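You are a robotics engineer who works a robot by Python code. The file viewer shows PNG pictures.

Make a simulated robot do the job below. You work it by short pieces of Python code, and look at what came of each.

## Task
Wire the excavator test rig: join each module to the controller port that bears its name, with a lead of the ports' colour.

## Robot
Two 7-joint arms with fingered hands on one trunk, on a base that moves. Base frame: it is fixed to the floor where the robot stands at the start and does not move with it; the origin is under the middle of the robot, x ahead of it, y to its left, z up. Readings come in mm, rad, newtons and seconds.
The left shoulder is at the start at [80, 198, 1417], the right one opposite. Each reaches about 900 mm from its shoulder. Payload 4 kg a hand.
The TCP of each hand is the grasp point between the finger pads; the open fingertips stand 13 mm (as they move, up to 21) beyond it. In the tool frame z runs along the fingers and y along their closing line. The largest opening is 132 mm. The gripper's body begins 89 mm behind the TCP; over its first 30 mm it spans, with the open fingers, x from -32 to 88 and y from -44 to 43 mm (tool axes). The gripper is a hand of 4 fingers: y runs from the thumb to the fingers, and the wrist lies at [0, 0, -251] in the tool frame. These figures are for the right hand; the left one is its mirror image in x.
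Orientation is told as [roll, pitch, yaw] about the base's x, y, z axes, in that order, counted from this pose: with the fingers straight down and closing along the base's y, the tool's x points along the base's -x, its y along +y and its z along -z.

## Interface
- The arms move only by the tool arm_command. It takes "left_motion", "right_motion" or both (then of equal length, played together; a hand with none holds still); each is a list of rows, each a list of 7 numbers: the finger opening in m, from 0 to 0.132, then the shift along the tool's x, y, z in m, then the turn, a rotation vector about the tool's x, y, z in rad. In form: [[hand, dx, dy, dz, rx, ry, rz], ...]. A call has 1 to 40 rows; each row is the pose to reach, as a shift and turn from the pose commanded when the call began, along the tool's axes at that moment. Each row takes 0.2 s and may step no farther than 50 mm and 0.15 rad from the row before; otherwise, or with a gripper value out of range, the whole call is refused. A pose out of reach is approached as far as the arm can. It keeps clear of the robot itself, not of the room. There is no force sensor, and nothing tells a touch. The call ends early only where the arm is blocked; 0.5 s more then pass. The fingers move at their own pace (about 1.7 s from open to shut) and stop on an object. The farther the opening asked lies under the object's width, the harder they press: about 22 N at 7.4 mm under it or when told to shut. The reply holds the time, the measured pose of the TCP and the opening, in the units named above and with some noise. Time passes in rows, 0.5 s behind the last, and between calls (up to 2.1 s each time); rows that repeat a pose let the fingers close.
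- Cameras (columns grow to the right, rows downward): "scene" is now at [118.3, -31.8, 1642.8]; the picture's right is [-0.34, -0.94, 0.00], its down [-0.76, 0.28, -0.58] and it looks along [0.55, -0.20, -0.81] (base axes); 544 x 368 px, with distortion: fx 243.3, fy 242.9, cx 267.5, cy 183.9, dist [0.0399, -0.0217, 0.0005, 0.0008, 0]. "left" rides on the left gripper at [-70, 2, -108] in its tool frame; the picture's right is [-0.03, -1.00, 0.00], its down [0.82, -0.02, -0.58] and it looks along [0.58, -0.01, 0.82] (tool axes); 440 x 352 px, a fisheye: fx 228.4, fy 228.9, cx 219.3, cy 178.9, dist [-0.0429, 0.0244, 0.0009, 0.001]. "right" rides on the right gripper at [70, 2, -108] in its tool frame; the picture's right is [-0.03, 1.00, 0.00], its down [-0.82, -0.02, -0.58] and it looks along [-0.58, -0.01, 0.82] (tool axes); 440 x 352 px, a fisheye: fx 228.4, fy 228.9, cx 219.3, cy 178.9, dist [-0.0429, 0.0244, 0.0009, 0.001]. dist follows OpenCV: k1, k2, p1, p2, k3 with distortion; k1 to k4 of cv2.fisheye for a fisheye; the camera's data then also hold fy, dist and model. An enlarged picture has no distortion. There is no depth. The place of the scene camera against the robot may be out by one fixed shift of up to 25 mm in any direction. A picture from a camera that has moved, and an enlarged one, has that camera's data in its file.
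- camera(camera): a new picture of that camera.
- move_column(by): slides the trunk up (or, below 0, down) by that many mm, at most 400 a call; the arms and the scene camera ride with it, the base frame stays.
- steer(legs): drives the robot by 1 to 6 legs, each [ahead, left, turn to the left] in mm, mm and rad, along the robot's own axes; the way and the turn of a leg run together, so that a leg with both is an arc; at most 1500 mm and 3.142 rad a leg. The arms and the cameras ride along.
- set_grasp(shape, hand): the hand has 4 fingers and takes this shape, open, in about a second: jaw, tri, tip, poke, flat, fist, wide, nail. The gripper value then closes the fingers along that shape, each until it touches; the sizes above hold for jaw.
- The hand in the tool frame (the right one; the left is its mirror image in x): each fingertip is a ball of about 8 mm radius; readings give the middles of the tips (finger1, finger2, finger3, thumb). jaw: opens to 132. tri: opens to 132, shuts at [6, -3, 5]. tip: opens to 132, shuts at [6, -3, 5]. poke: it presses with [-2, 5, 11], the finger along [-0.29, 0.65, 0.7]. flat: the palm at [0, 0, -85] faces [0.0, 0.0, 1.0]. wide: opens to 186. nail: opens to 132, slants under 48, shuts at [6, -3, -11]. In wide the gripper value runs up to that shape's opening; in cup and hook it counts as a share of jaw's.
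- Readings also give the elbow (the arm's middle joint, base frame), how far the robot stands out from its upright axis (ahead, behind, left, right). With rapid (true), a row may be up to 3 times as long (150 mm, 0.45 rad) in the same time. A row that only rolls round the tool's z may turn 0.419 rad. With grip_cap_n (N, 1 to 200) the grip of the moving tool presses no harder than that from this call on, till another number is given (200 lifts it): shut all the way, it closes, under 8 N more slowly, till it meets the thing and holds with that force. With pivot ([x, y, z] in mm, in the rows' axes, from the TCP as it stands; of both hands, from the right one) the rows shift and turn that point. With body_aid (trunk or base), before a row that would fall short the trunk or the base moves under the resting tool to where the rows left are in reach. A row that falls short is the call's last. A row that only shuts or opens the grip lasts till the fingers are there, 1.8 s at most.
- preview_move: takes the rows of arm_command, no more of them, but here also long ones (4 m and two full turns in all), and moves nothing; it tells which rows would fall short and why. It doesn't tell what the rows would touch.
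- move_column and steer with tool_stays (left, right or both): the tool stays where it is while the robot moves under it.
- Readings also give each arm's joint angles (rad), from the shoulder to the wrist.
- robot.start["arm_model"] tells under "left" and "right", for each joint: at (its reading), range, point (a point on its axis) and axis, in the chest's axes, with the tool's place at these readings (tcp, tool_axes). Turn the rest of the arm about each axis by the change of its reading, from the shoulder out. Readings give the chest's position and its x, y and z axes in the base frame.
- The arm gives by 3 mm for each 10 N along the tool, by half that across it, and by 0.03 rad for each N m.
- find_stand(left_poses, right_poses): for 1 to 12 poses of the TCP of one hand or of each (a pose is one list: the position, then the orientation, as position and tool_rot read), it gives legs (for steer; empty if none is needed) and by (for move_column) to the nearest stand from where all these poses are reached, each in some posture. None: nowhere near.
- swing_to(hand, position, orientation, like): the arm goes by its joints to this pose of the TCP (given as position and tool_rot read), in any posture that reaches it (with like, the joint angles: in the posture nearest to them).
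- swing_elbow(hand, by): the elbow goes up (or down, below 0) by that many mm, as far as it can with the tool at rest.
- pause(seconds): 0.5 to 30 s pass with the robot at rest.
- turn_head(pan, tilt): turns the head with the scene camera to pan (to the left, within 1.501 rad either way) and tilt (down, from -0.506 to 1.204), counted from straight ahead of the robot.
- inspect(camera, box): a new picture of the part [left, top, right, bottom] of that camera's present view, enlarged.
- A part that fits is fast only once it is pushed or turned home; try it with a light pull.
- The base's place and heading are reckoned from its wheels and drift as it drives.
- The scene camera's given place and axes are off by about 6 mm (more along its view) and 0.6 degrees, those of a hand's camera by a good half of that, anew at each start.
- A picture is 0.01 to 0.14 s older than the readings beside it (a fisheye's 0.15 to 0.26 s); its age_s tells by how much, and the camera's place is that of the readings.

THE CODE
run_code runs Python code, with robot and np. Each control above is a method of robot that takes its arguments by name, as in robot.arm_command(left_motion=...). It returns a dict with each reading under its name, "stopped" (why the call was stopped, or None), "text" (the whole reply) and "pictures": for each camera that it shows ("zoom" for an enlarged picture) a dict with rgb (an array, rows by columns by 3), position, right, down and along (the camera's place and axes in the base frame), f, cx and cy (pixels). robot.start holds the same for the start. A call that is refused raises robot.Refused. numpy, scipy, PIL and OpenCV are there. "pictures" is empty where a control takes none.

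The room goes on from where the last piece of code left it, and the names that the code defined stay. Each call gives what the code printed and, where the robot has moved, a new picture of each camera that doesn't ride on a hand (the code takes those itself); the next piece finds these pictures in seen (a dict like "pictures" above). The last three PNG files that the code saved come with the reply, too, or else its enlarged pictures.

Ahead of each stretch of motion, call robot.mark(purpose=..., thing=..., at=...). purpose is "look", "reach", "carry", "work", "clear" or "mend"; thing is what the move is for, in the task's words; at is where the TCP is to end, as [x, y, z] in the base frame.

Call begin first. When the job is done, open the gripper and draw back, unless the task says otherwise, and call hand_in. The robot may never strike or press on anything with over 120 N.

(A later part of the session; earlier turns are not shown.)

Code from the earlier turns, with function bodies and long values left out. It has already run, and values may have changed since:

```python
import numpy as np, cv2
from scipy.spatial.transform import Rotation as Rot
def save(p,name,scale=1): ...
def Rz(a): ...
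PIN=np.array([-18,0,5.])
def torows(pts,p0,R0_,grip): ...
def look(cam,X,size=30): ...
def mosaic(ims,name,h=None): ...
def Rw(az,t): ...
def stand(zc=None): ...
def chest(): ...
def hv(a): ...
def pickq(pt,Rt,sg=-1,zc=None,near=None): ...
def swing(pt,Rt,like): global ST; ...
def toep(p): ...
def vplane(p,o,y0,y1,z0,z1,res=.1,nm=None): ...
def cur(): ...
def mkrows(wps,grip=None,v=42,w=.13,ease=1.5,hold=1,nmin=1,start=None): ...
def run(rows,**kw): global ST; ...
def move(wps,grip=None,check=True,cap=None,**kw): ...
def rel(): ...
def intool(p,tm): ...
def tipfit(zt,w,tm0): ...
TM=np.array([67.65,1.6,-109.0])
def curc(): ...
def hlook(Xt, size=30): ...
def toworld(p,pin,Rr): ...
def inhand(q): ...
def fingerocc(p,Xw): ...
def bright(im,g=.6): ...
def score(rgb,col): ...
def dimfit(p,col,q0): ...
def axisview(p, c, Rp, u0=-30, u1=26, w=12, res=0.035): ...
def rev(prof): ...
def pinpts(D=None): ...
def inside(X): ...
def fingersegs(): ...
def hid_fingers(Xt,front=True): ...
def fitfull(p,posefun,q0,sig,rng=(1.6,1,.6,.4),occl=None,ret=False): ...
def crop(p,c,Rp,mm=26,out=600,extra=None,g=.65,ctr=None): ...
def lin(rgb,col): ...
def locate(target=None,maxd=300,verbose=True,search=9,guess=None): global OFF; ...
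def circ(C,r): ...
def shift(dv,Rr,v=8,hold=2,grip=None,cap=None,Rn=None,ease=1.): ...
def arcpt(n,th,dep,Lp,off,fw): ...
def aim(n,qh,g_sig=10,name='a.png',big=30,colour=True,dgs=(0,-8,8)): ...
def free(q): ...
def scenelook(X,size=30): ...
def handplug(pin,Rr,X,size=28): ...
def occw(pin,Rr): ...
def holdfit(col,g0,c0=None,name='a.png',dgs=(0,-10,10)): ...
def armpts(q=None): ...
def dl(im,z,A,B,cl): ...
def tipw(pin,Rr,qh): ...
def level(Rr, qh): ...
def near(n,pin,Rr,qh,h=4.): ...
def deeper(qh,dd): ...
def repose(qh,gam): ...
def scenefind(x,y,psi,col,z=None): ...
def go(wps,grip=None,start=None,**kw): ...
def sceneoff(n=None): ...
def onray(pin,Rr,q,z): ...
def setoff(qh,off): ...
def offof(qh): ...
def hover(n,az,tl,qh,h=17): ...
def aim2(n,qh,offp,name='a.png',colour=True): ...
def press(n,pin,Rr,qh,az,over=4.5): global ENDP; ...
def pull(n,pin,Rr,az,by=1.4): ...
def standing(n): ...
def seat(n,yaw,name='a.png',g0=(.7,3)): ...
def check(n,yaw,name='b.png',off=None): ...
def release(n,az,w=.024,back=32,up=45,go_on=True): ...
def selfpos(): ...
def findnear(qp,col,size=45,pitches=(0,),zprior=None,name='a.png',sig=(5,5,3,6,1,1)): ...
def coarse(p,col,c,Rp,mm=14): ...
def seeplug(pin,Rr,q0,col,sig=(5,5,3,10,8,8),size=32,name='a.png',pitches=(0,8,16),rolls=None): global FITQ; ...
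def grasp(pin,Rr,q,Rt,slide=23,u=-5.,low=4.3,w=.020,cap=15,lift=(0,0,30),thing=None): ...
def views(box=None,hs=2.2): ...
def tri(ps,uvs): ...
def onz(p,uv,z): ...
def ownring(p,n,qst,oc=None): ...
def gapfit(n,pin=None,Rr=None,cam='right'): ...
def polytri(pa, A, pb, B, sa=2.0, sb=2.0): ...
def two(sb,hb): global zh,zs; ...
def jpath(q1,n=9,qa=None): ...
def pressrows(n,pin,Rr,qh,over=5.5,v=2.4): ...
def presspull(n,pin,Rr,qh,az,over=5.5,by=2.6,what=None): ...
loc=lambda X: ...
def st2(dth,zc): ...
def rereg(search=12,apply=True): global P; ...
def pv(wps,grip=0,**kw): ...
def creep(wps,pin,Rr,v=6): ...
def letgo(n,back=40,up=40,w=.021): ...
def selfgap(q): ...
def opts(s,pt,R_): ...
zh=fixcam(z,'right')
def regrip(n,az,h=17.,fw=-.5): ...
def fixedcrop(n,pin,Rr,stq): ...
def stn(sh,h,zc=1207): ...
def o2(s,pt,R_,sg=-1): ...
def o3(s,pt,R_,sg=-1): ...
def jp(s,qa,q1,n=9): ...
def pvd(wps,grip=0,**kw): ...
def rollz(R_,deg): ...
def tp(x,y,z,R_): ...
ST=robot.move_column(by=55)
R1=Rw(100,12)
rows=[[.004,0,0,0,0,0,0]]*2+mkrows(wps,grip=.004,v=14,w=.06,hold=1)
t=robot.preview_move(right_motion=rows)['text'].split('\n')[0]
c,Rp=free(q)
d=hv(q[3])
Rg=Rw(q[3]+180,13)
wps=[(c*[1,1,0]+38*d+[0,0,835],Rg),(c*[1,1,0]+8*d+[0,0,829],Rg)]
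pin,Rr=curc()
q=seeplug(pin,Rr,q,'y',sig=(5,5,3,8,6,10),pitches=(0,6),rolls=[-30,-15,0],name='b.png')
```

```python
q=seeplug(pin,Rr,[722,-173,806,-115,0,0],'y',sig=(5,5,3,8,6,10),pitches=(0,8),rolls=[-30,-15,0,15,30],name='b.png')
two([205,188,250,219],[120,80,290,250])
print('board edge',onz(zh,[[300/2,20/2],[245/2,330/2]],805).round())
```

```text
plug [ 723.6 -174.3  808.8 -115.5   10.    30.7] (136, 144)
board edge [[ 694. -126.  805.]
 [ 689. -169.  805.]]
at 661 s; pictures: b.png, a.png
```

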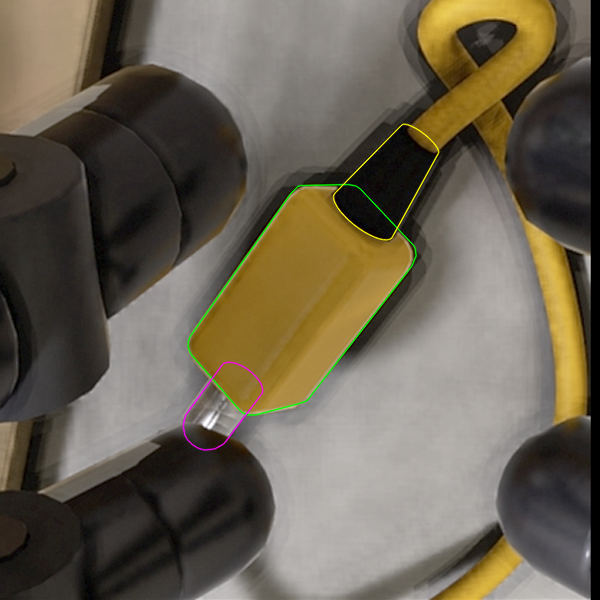

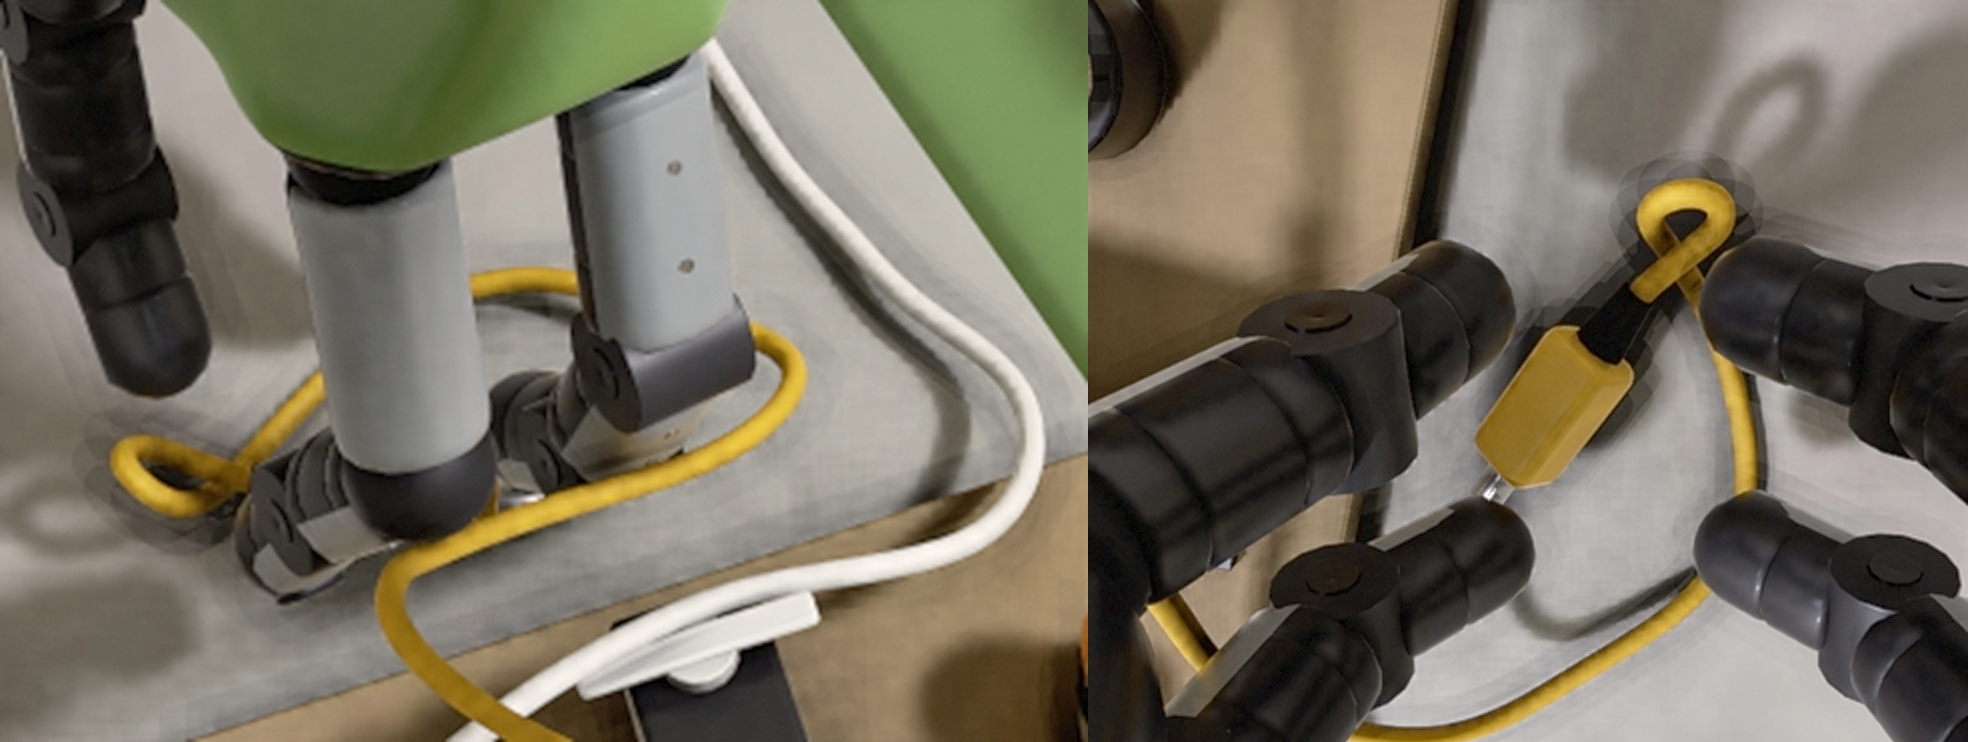

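```python
c,Rp=free(q);d=hv(q[3]);Rg=Rw(q[3]+180,10)
wps=[(c*[1,1,0]-3*d+[1.5,-.7,827],Rg)]
run(mkrows(wps,grip=.022,v=8,w=.08,hold=2,start=(pin,Rr)))
pin,Rr=curc()
q0=q.copy();best=None
for dps in(0,-20,20):
    qq=seeplug(pin,Rr,q0+[0,0,0,dps,0,0],'y',sig=(5,5,3,8,6,10),pitches=(8,),rolls=[0,30,45],name=f'c{dps}.png')
    if best is None or FITQ>best[0]:best=(FITQ,qq,dps)
    if FITQ>.8:break
q=best[1];print(best[2],q.round(1),pin.round(1),cur()[0].round(1));views([170,130,310,250])
```

```text
t 663.7 n 12 stop None pinch [ 725.6 -176.4  825.1] w 22.4 q [-0.34, 0.15, 0.77, 0.86, 0.83, -2.05, 1.39]
plug [ 724.9 -160.7  809.8 -144.3    8.    32.3] (125, 135)
0 [ 724.9 -160.7  809.8 -144.3    8.    32.3] [ 726.1 -172.9  828.2] [ 725.6 -176.4  825.1]
at 664 s; pictures: scene, c0.png, z.png, h.png
```

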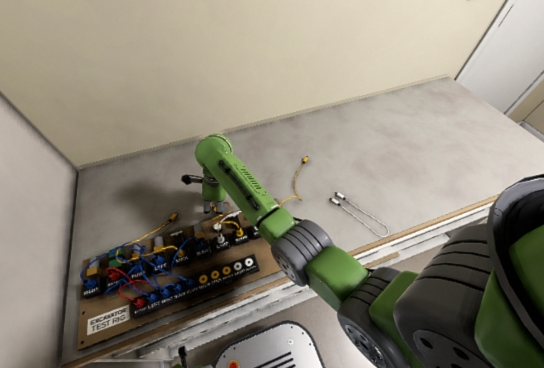

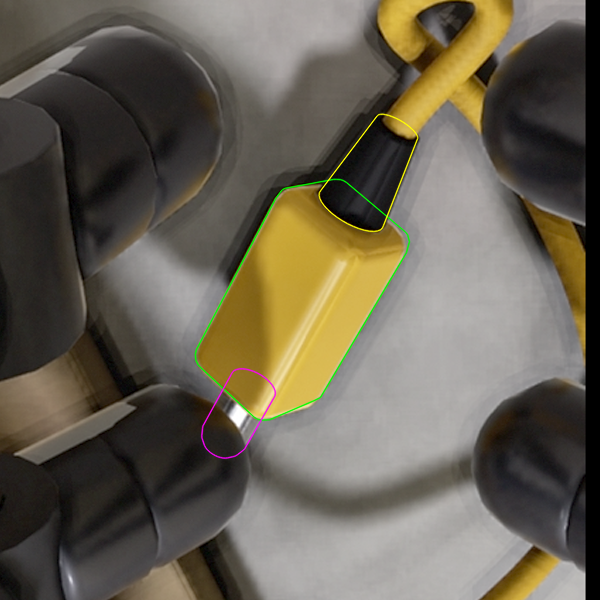

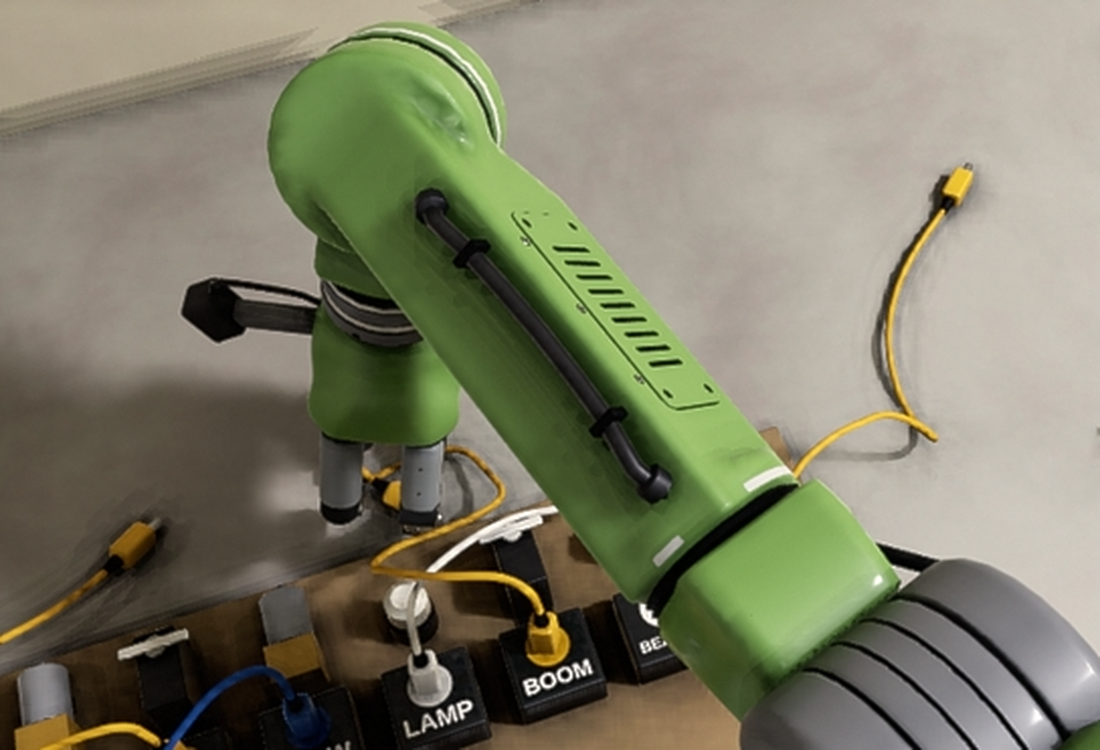

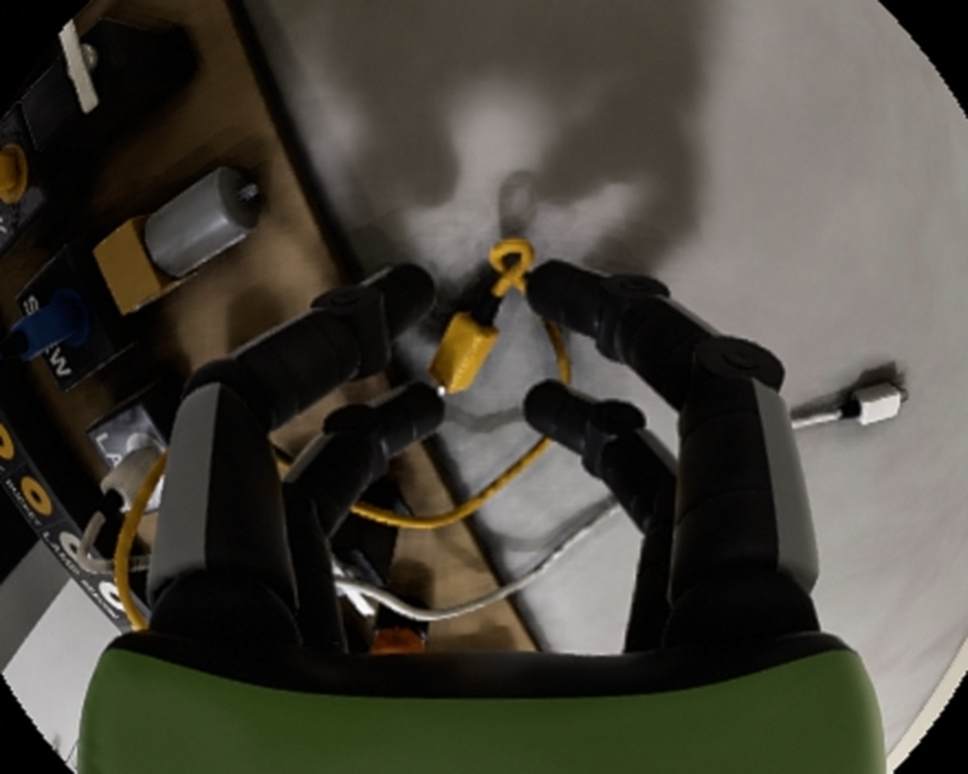

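```python
Rg=Rw(64.5,8)
tg=pin*[1,1,0]+2*hv(154.5)+3*hv(64.5)+[0,0,807.3+(pin[2]-cur()[0][2])]
rows=[[.037,0,0,0,0,0,0]]*2+mkrows([(tg,Rg)],grip=.037,v=6,w=.05,hold=2,start=(pin,Rr))
run(rows)
pin,Rr=curc()
q=seeplug(pin,Rr,q,'y',sig=(5,5,3,8,6,10),pitches=(8,),rolls=[0,30,45],name='b.png')
print(((q[:3]-pin)@Rr).round(1),pin.round(1),cur()[0].round(1));views([170,130,310,250])
```

```text
t 666.4 n 9 stop None pinch [ 728.3 -172.9  810.9] w 36.3 q [-0.36, 0.2, 0.72, 0.82, 0.77, -2.01, 1.38]
plug [ 730.5 -157.9  810.7 -147.6    9.3   34.7] (128, 142)
[ 9.3 -3.5  4.9] [ 729.4 -168.4  814.2] [ 728.3 -172.9  810.9]
at 666 s; pictures: scene, b.png, z.png, h.png
```

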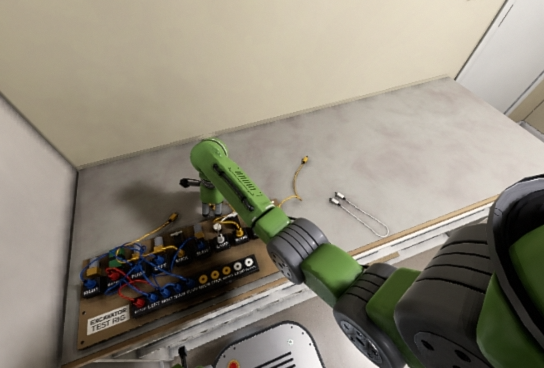

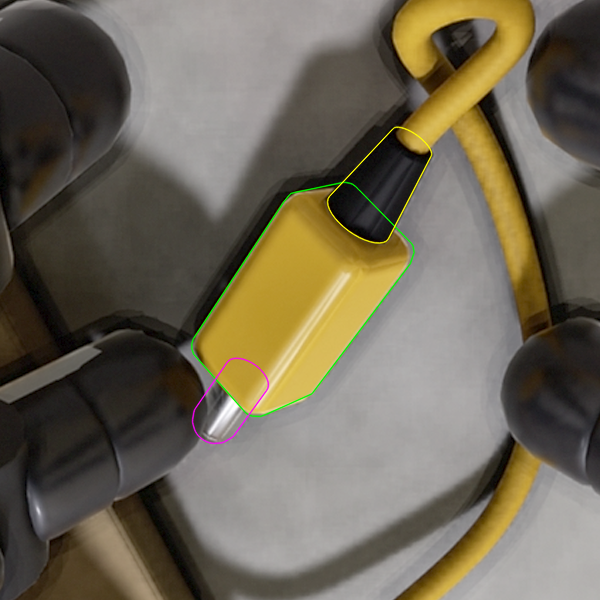

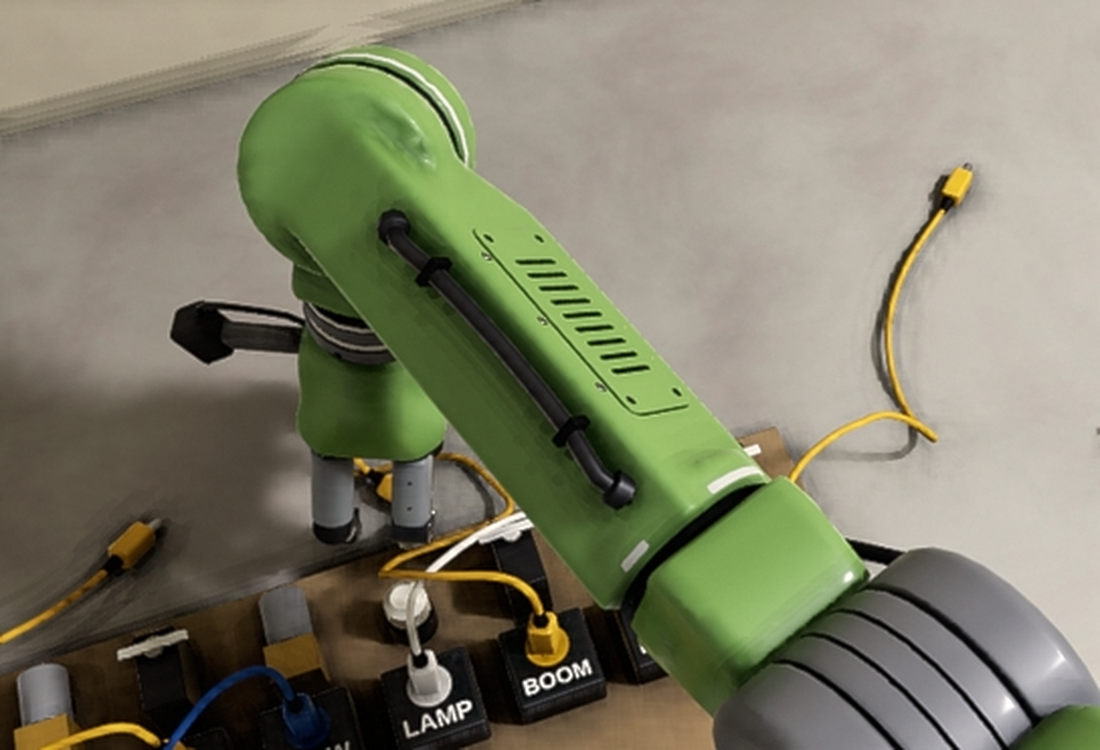

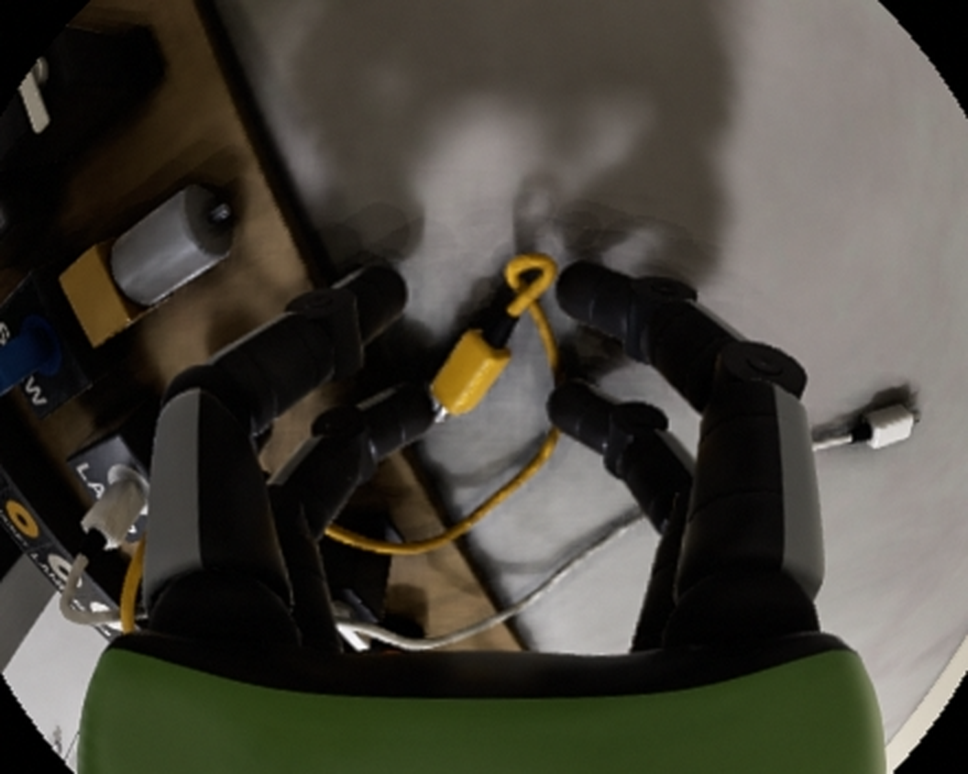

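```python
print(ST['right_fingertips'])
Rg=Rw(58,8)
dv=9*hv(45)+[3,-2,3.0]
run(mkrows([(pin+dv,Rg)],grip=.034,v=5,w=.05,hold=2,start=(pin,Rr)))
print(ST['right_fingertips'])
pin,Rr=curc()
q=seeplug(pin,Rr,q,'y',sig=(5,5,3,8,6,10),pitches=(8,),rolls=[0,30,45],name='b.png')
print(((q[:3]-pin)@Rr).round(1),pin.round(1),cur()[0].round(1));views(None)
```

```text
[[17.2, 26.2, 4.6], [-18.0, 26.4, 4.8], [-17.6, -22.2, 4.9], [19.2, -26.2, 5.5]]
t 667.9 n 6 stop None pinch [ 735.7 -166.   809.4] w 34.3 q [-0.37, 0.24, 0.7, 0.78, 0.74, -1.97, 1.49]
[[18.1, 24.9, 5.1], [-18.4, 24.6, 5.4], [-17.8, -27.1, 6.3], [18.9, -25.3, 4.9]]
plug [ 723.9 -160.7  807.2 -145.3   16.9   10. ] (111, 145)
[ -4.1 -11.2   4. ] [ 735.2 -163.7  811.7] [ 735.7 -166.   809.4]
at 668 s; pictures: scene, b.png, h.png
```

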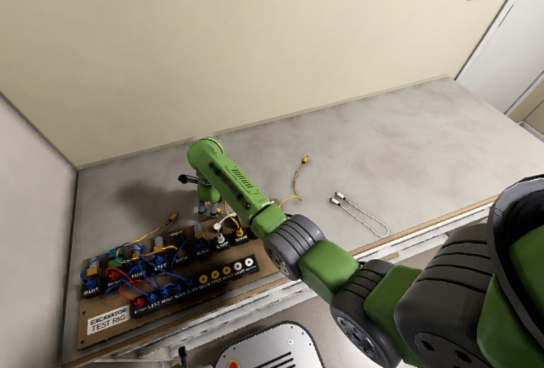

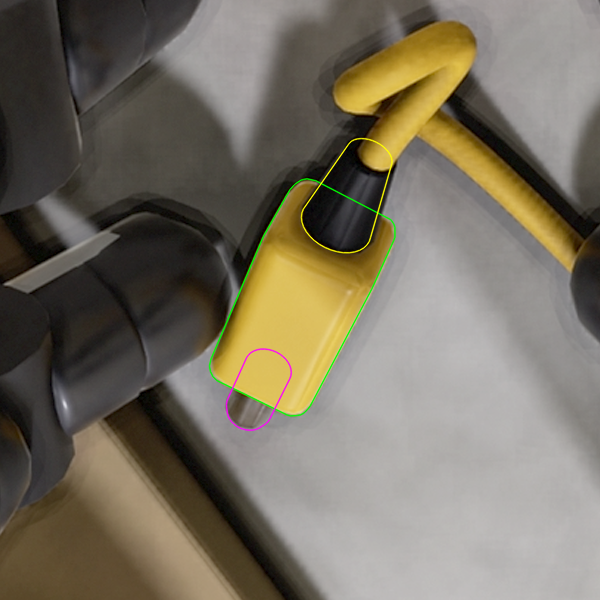

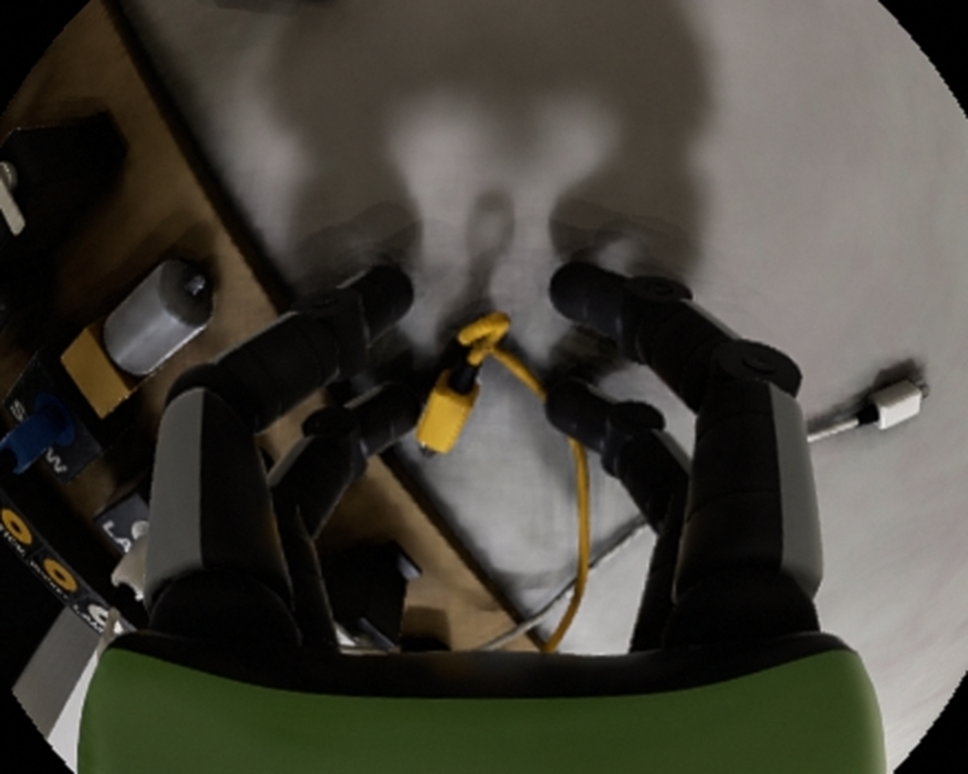

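```python
import inspect as _i
print(cur()); print(curc()); print(q)
views(None,2)
```

```text
(array([ 735.74, -165.96,  809.42]), array([[ 0.53,  0.85,  0.07],
       [ 0.84, -0.53,  0.12],
       [ 0.14, -0.  , -0.99]]))
(array([ 735.17, -163.73,  811.74]), array([[ 0.53,  0.84,  0.07],
       [ 0.84, -0.54,  0.12],
       [ 0.14, -0.  , -0.99]]))
[ 723.87 -160.71  807.22 -145.27   16.9     9.97]
at 668 s; pictures: h.png
```

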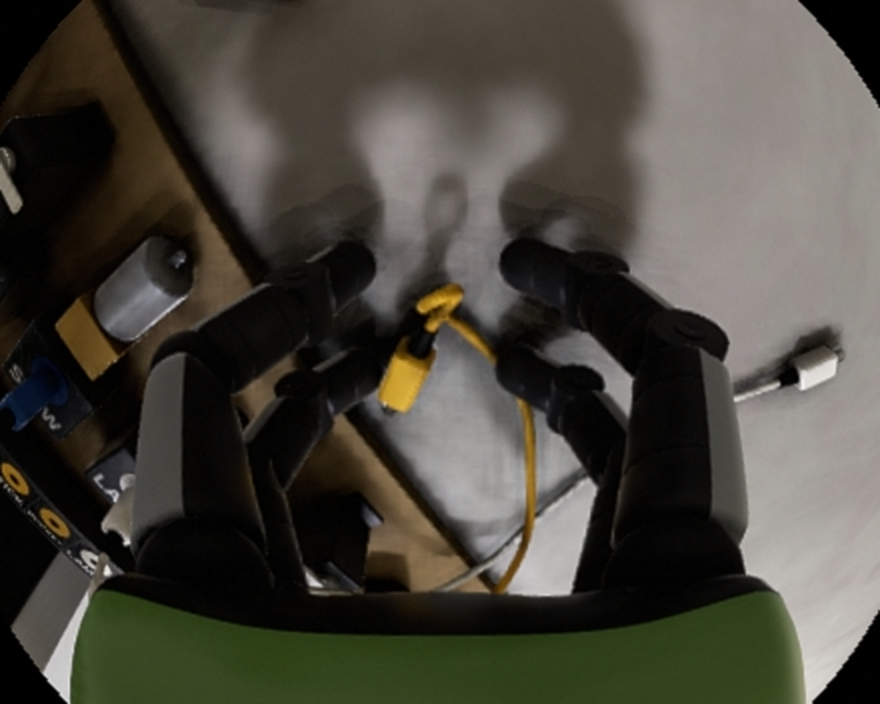

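```python
pin,Rr=curc()
q=seeplug(pin,Rr,q,'y',sig=(2,2,2,6,6,6),pitches=(10,17,24))
c,Rp=free(q);d=Rp[:,0]
tg=c-5*d; tg[2]=pin[2]-0.3
print(c,tg,pin,(tg-pin)@Rr)
```

```text
plug [ 724.5 -160.2  808.6 -145.3   17.7    9.3] (116, 144)
[ 724.45 -160.16  808.56] [ 728.37 -157.45  811.44] [ 735.17 -163.73  811.74] [ 1.6  -9.11  0.54]
at 668 s; pictures: a.png
```

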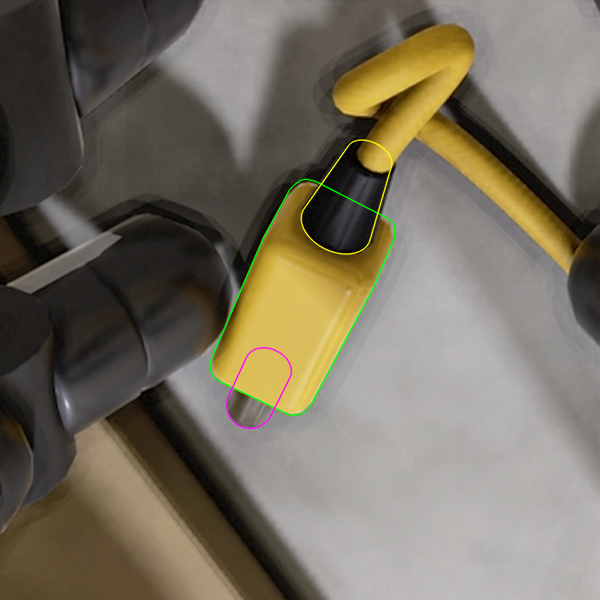

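```python
Rt=Rw(44,8)
tg=c-4.5*d; tg[2]=pin[2]+0.9
robot.mark(purpose='mend',thing='plug of the yellow BOOM lead',at=(tg-Rt@PIN).tolist())
from scipy.spatial.transform import Slerp
sl=Slerp([0,1],Rot.from_matrix([Rr,Rt]))
pts=[(pin+(tg-pin)*s,sl(s).as_matrix(),s) for s in (.3,.65,.92,1,1)]
pts=[(a-b@PIN,b,u) for a,b,u in pts]
rows=torows(pts,pin-Rr@PIN,Rr,0.02)
for r,w_ in zip(rows,(.030,.025,.020,.020,0.)): r[0]=w_
rows+=[rows[-1]]
print(np.round(rows,4))
print(robot.preview_move(right_motion=rows)['text'])
run(rows,grip_cap_n=15);print(ST['right_fingertips'])
views(None,2)
```

```text
[[ 0.03  0.   -0.   -0.   -0.01 -0.    0.07]
 [ 0.03  0.   -0.   -0.   -0.02 -0.    0.15]
 [ 0.02  0.   -0.   -0.   -0.03 -0.    0.22]
 [ 0.02  0.   -0.01 -0.   -0.03 -0.    0.24]
 [ 0.    0.   -0.01 -0.   -0.03 -0.    0.24]
 [ 0.    0.   -0.01 -0.   -0.03 -0.    0.24]]
every row is in reach
right fingertips at the last pose, as now bent (base frame): [[771.0, -155.0, 816.0], [745.0, -179.0, 810.0], [710.0, -143.0, 810.0], [737.0, -118.0, 816.0]]
t 671.1 n 6 stop None pinch [ 728.2 -160.2  811.4] w 0.0 q [-0.39, 0.19, 0.75, 0.78, 0.7, -1.96, 1.73]
[[18.6, 6.3, 6.8], [-17.8, 10.7, 4.7], [-17.7, -10.5, 5.3], [19.1, -3.6, 6.2]]
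at 671 s; pictures: scene, h.png
```

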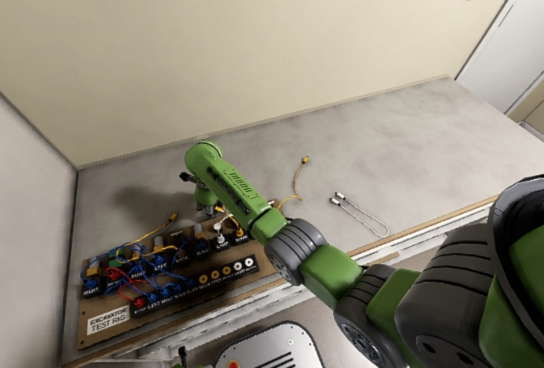

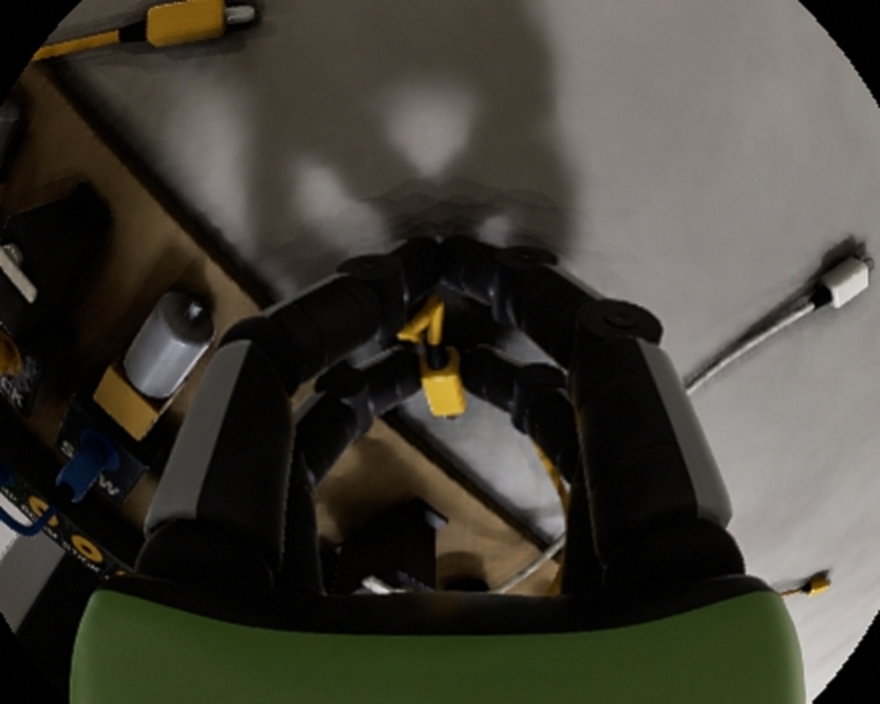

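```python
qh=holdfit('y',85,dgs=(0,-10,10,20))
z=robot.inspect(camera='right',box=[170,120,270,220])['pictures']['zoom'];save(bright(np.asarray(z['rgb']),.55),'b.png')
```

```text
inhand [-27.1   1.2  10.8  74.2   7.8  -0.4] (60, 75) pinch u,off [-10.4   0.2   3.1]
at 671 s; pictures: a.png, b.png
```

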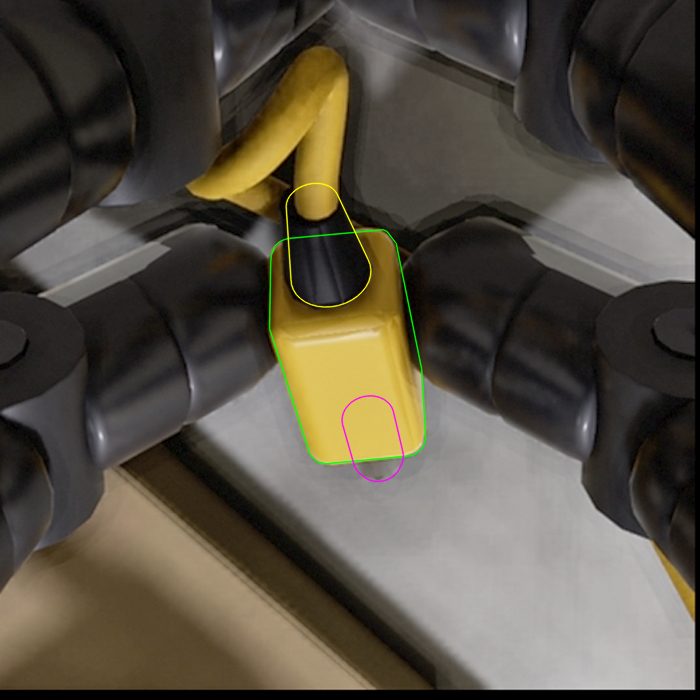

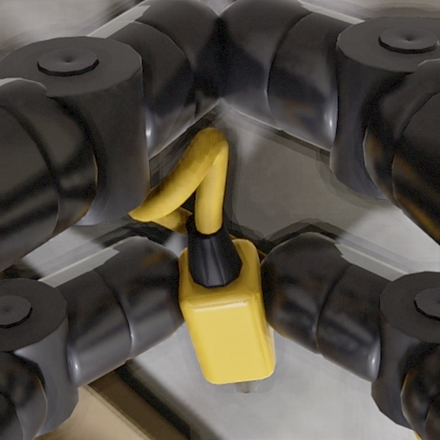

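```python
p,Rc_=cur();lift=np.array([-4,0,35.])
robot.mark(purpose='carry',thing='second plug of the yellow BOOM lead',at=(p+lift-Rc_@PIN).tolist())
run(mkrows([(p+[0,0,12],Rc_),(p+lift,Rc_)],v=10,hold=1));print(ST['right_fingertips'])
qh=holdfit('y',85,dgs=(0,-10,10,20))
views([170,170,290,260],2)
```

```text
t 672.6 n 7 stop None pinch [ 723.4 -163.4  847. ] w 0.0 q [-0.39, 0.16, 0.83, 0.83, 0.78, -2.09, 1.81]
[[18.6, 6.3, 6.8], [-17.8, 10.7, 4.7], [-17.7, -10.5, 5.3], [19.1, -3.6, 6.2]]
inhand [-29.9   0.8  13.6  76.4   4.9  -1.4] (70, 81) pinch u,off [-13.6   0.2   5.5]
at 673 s; pictures: scene, a.png, z.png, h.png
```

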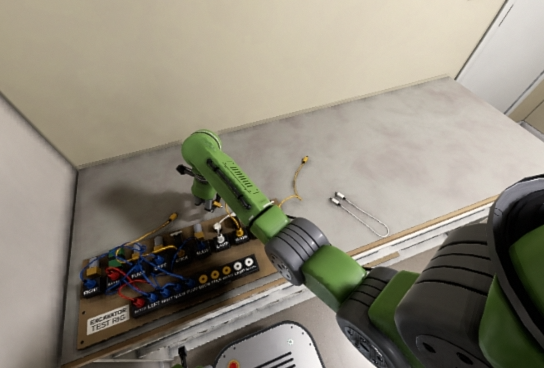

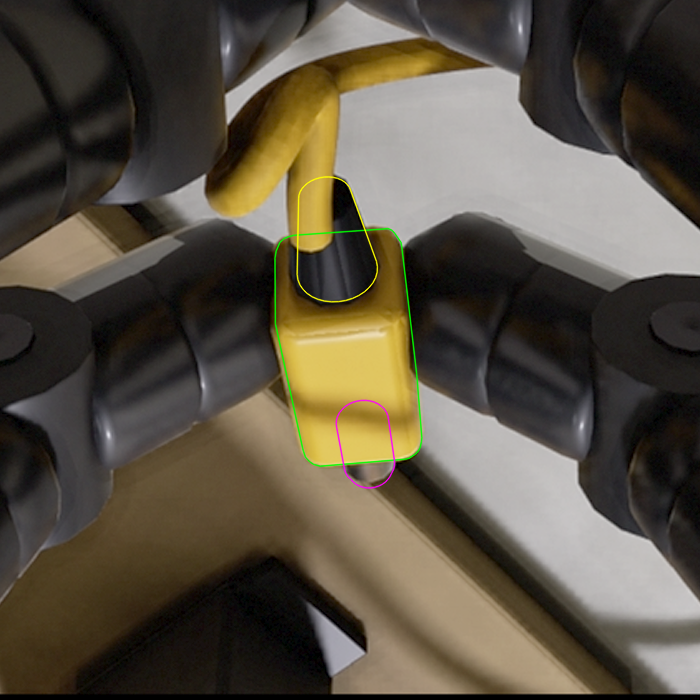

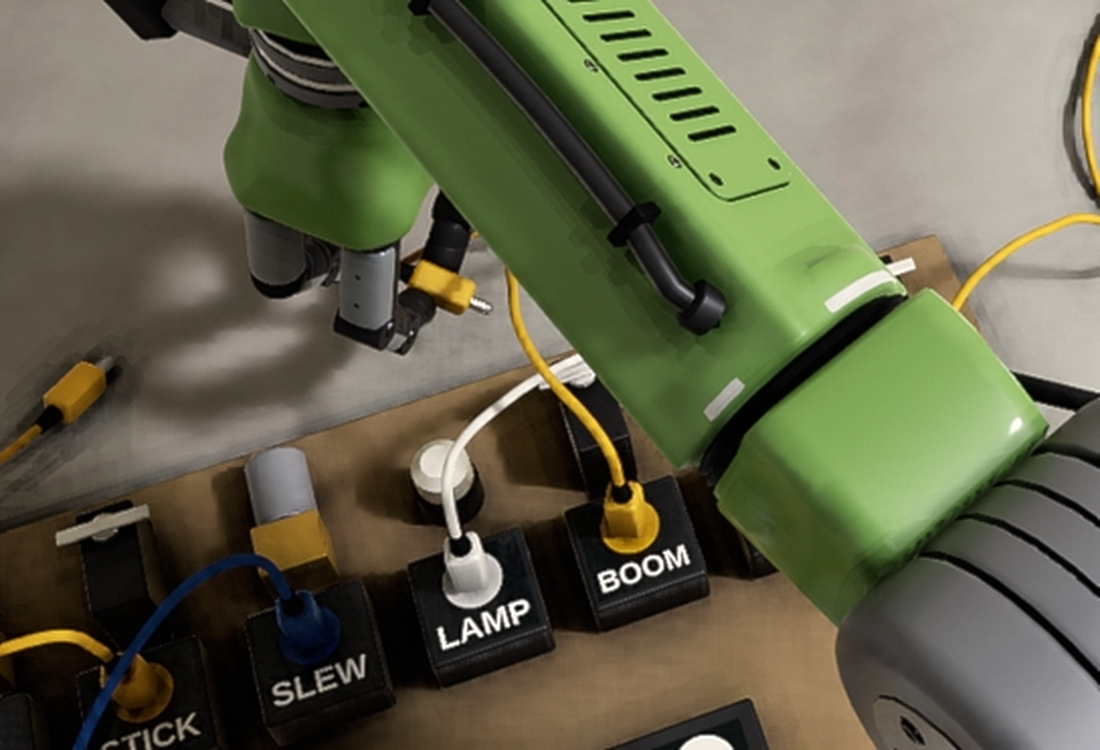

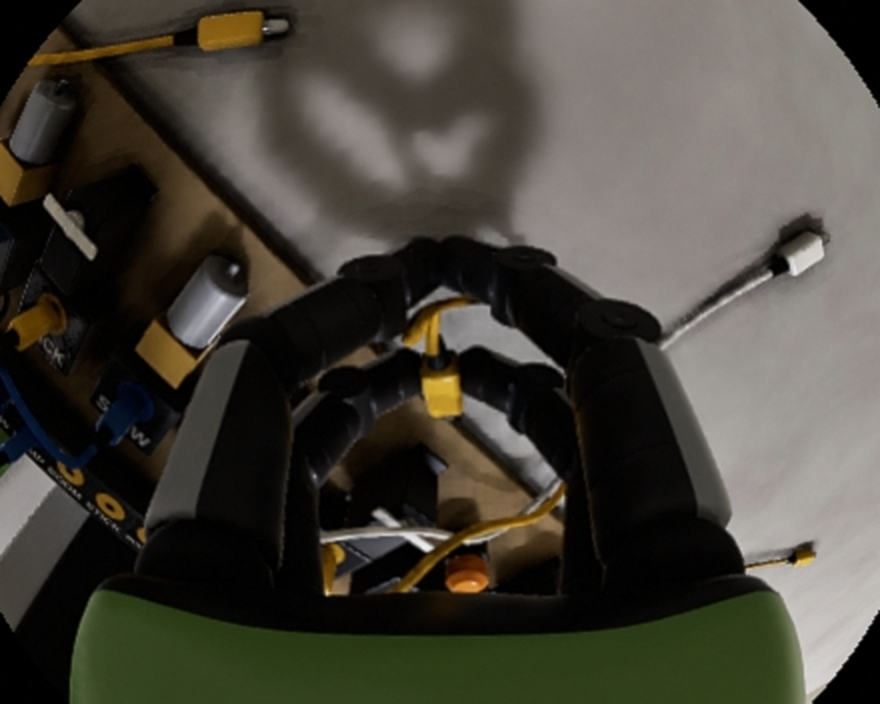

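```python
qh=setoff(qh,4.5);print(qh, ((PIN-inhand(qh)[0])@inhand(qh)[1]))
ph,Rh=hover('cBOOM',60,76,qh,h=45);print(ph,Rh, tipw(ph,Rh,qh))
```

```text
[-28.85   0.82  12.27  76.44   4.89  -1.41] [-12.29   0.12   4.5 ]
[527.45 -58.71 905.84] [[ 0.19  0.86  0.47]
 [ 0.17 -0.5   0.85]
 [ 0.97 -0.09 -0.24]] (array([529.41, -54.85, 874.03]), array([-0., -0., -1.]))
at 673 s; pictures: none, as the robot has not moved
```

```python
z=robot.inspect(camera='scene',box=[200,188,232,214])['pictures']['zoom'];im=bright(cv2.resize(np.asarray(z['rgb']),None,fx=2.2,fy=2.2,interpolation=cv2.INTER_CUBIC),.6);save(im,'a.png');print(np.asarray(z['rgb']).shape)
z=robot.inspect(camera='right',box=[190,160,250,220])['pictures']['zoom'];im=bright(cv2.resize(np.asarray(z['rgb']),None,fx=2,fy=2,interpolation=cv2.INTER_CUBIC),.5);save(im,'b.png')
```

```text
(371, 544, 3)
at 673 s; pictures: a.png, b.png
```

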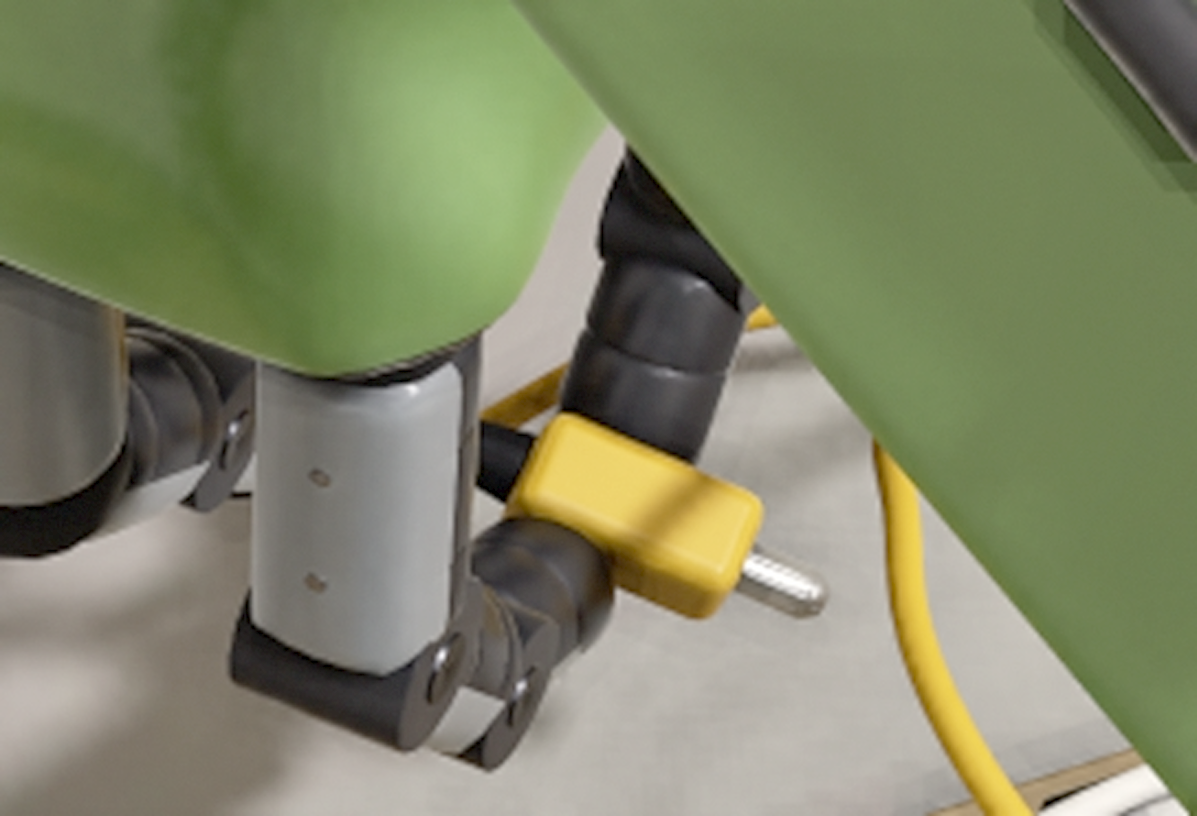

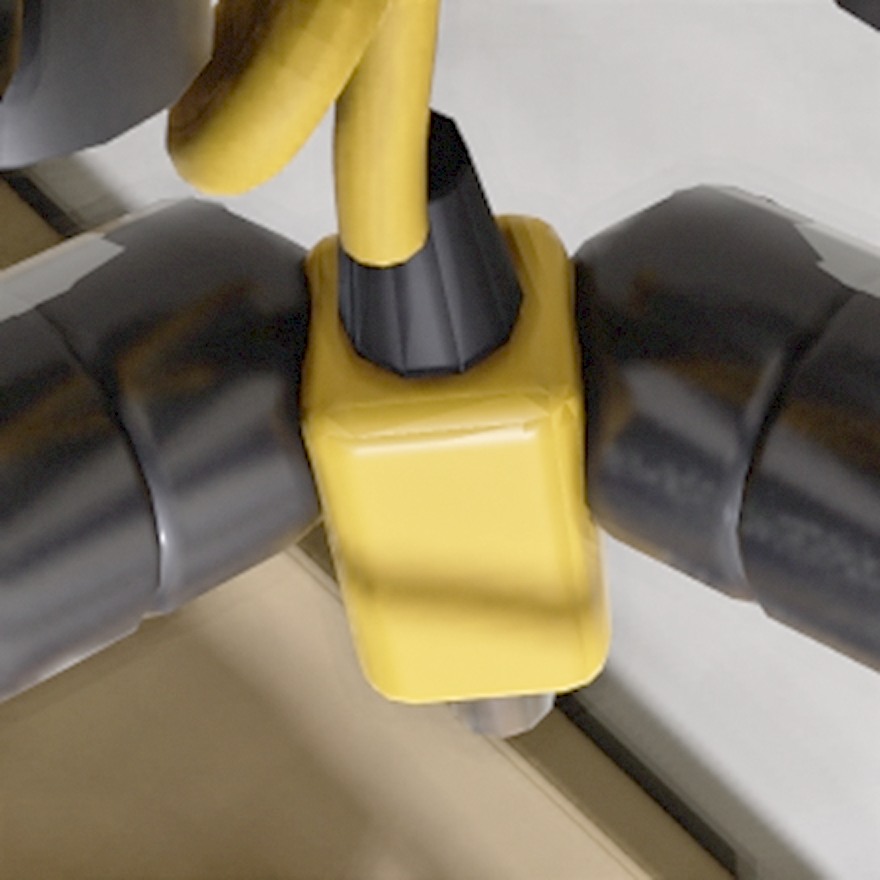

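```python
def headcheck(qh,offs=(-1,2,5),sh=(0,0),name='a.png',mm=36,out=600,pr=None):
    pin,Rr=pr or cur();p=look('scene',pin,mm);ims=[]
    tips=(np.array(ST['right_fingertips'])-PIN)@Rr.T+pin
    for o in offs:
        q_=np.array(qh,float);c,Rp=inhand(q_);r=(c-TM)/np.linalg.norm(c-TM);o0=-((PIN-c)@Rp)[2]*np.sign(-Rp[:,2]@r*-1) 
        n_=Rp[:,2]*np.sign(Rp[:,2]@r);o0=(c-PIN)@n_;q_=deeper(q_,(o-o0)/(r@n_));c,Rp=inhand(q_)
        d=p['right']*sh[0]+p['down']*sh[1]
        th=np.linspace(0,2*np.pi,40);ex=[t+d+8*(np.outer(np.cos(th),p['right'])+np.outer(np.sin(th),p['down'])) for t in tips]
        ims.append(crop(p,pin+Rr@(c-PIN)+d,Rr@Rp,mm=mm*.8,out=out,extra=ex,ctr=pin));print(o,q_.round(1),((PIN-c)@Rp).round(1))
    save(np.hstack(ims),name)
headcheck(qh)
```

```text
-1 [-23.3   0.9   5.3  76.4   4.9  -1.4] [-5.2 -0.4 -1. ]
2 [-26.3   0.8   9.1  76.4   4.9  -1.4] [-9.1 -0.1  2. ]
5 [-29.4   0.8  12.9  76.4   4.9  -1.4] [-12.9   0.2   5. ]
at 673 s; pictures: a.png
```

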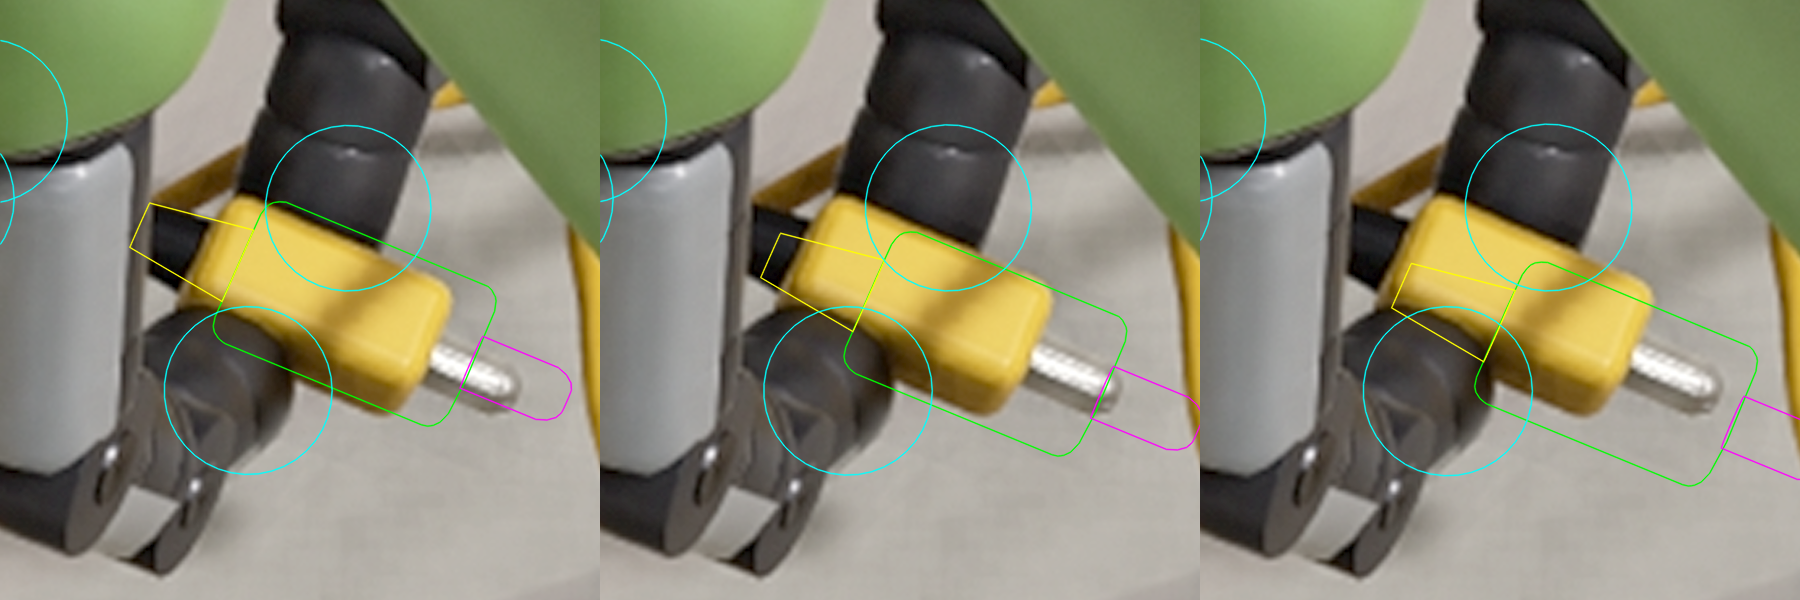

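```python
def soff(qh):
    c,Rp=inhand(qh);r=(c-TM)/np.linalg.norm(c-TM);n_=Rp[:,2]*np.sign(Rp[:,2]@r);return (c-PIN)@n_
def setoff(qh,off):
    c,Rp=inhand(qh);r=(c-TM)/np.linalg.norm(c-TM);n_=Rp[:,2]*np.sign(Rp[:,2]@r);return deeper(qh,(off-(c-PIN)@n_)/(r@n_))
offof=soff
ph_=hlook(inhand(qh)[0],32)
for g in (68,74,80,86):
    q0=setoff(qh,-1);q0[3]=g
    o=fitfull(ph_,inhand,q0,[.6,1.5,.6,6,3,3],rng=(2.2,1.4,.9,.6,.4),occl=hid_fingers);print(g,o[0].round(1),o[1:],round(soff(o[0]),1))
    if g==74:qh2=o[0]
save(crop(ph_,*inhand(qh2),mm=28,out=700),'a.png')
qh=setoff(qh2,-.7)
ph,Rh=hover('cBOOM',60,qh[3],qh,h=45)
W=[([690,-95,895],Rw(50,32)),([600,-52,915],Rw(57,60)),(ph,Rh)]
pvd(W,v=30,w=.1)
```

```text
68 [-23.1   0.8   5.5  73.4   5.4  -2.6] (54, 73) -1.0
74 [-23.1   0.8   5.4  73.4   5.4  -2.4] (54, 72) -1.1
80 [-23.1   0.8   5.5  73.4   5.4  -2.7] (55, 73) -1.0
86 [-23.1   0.8   5.5  73.4   5.3  -2.6] (54, 73) -1.0
15 ok
at 673 s; pictures: scene, a.png
```

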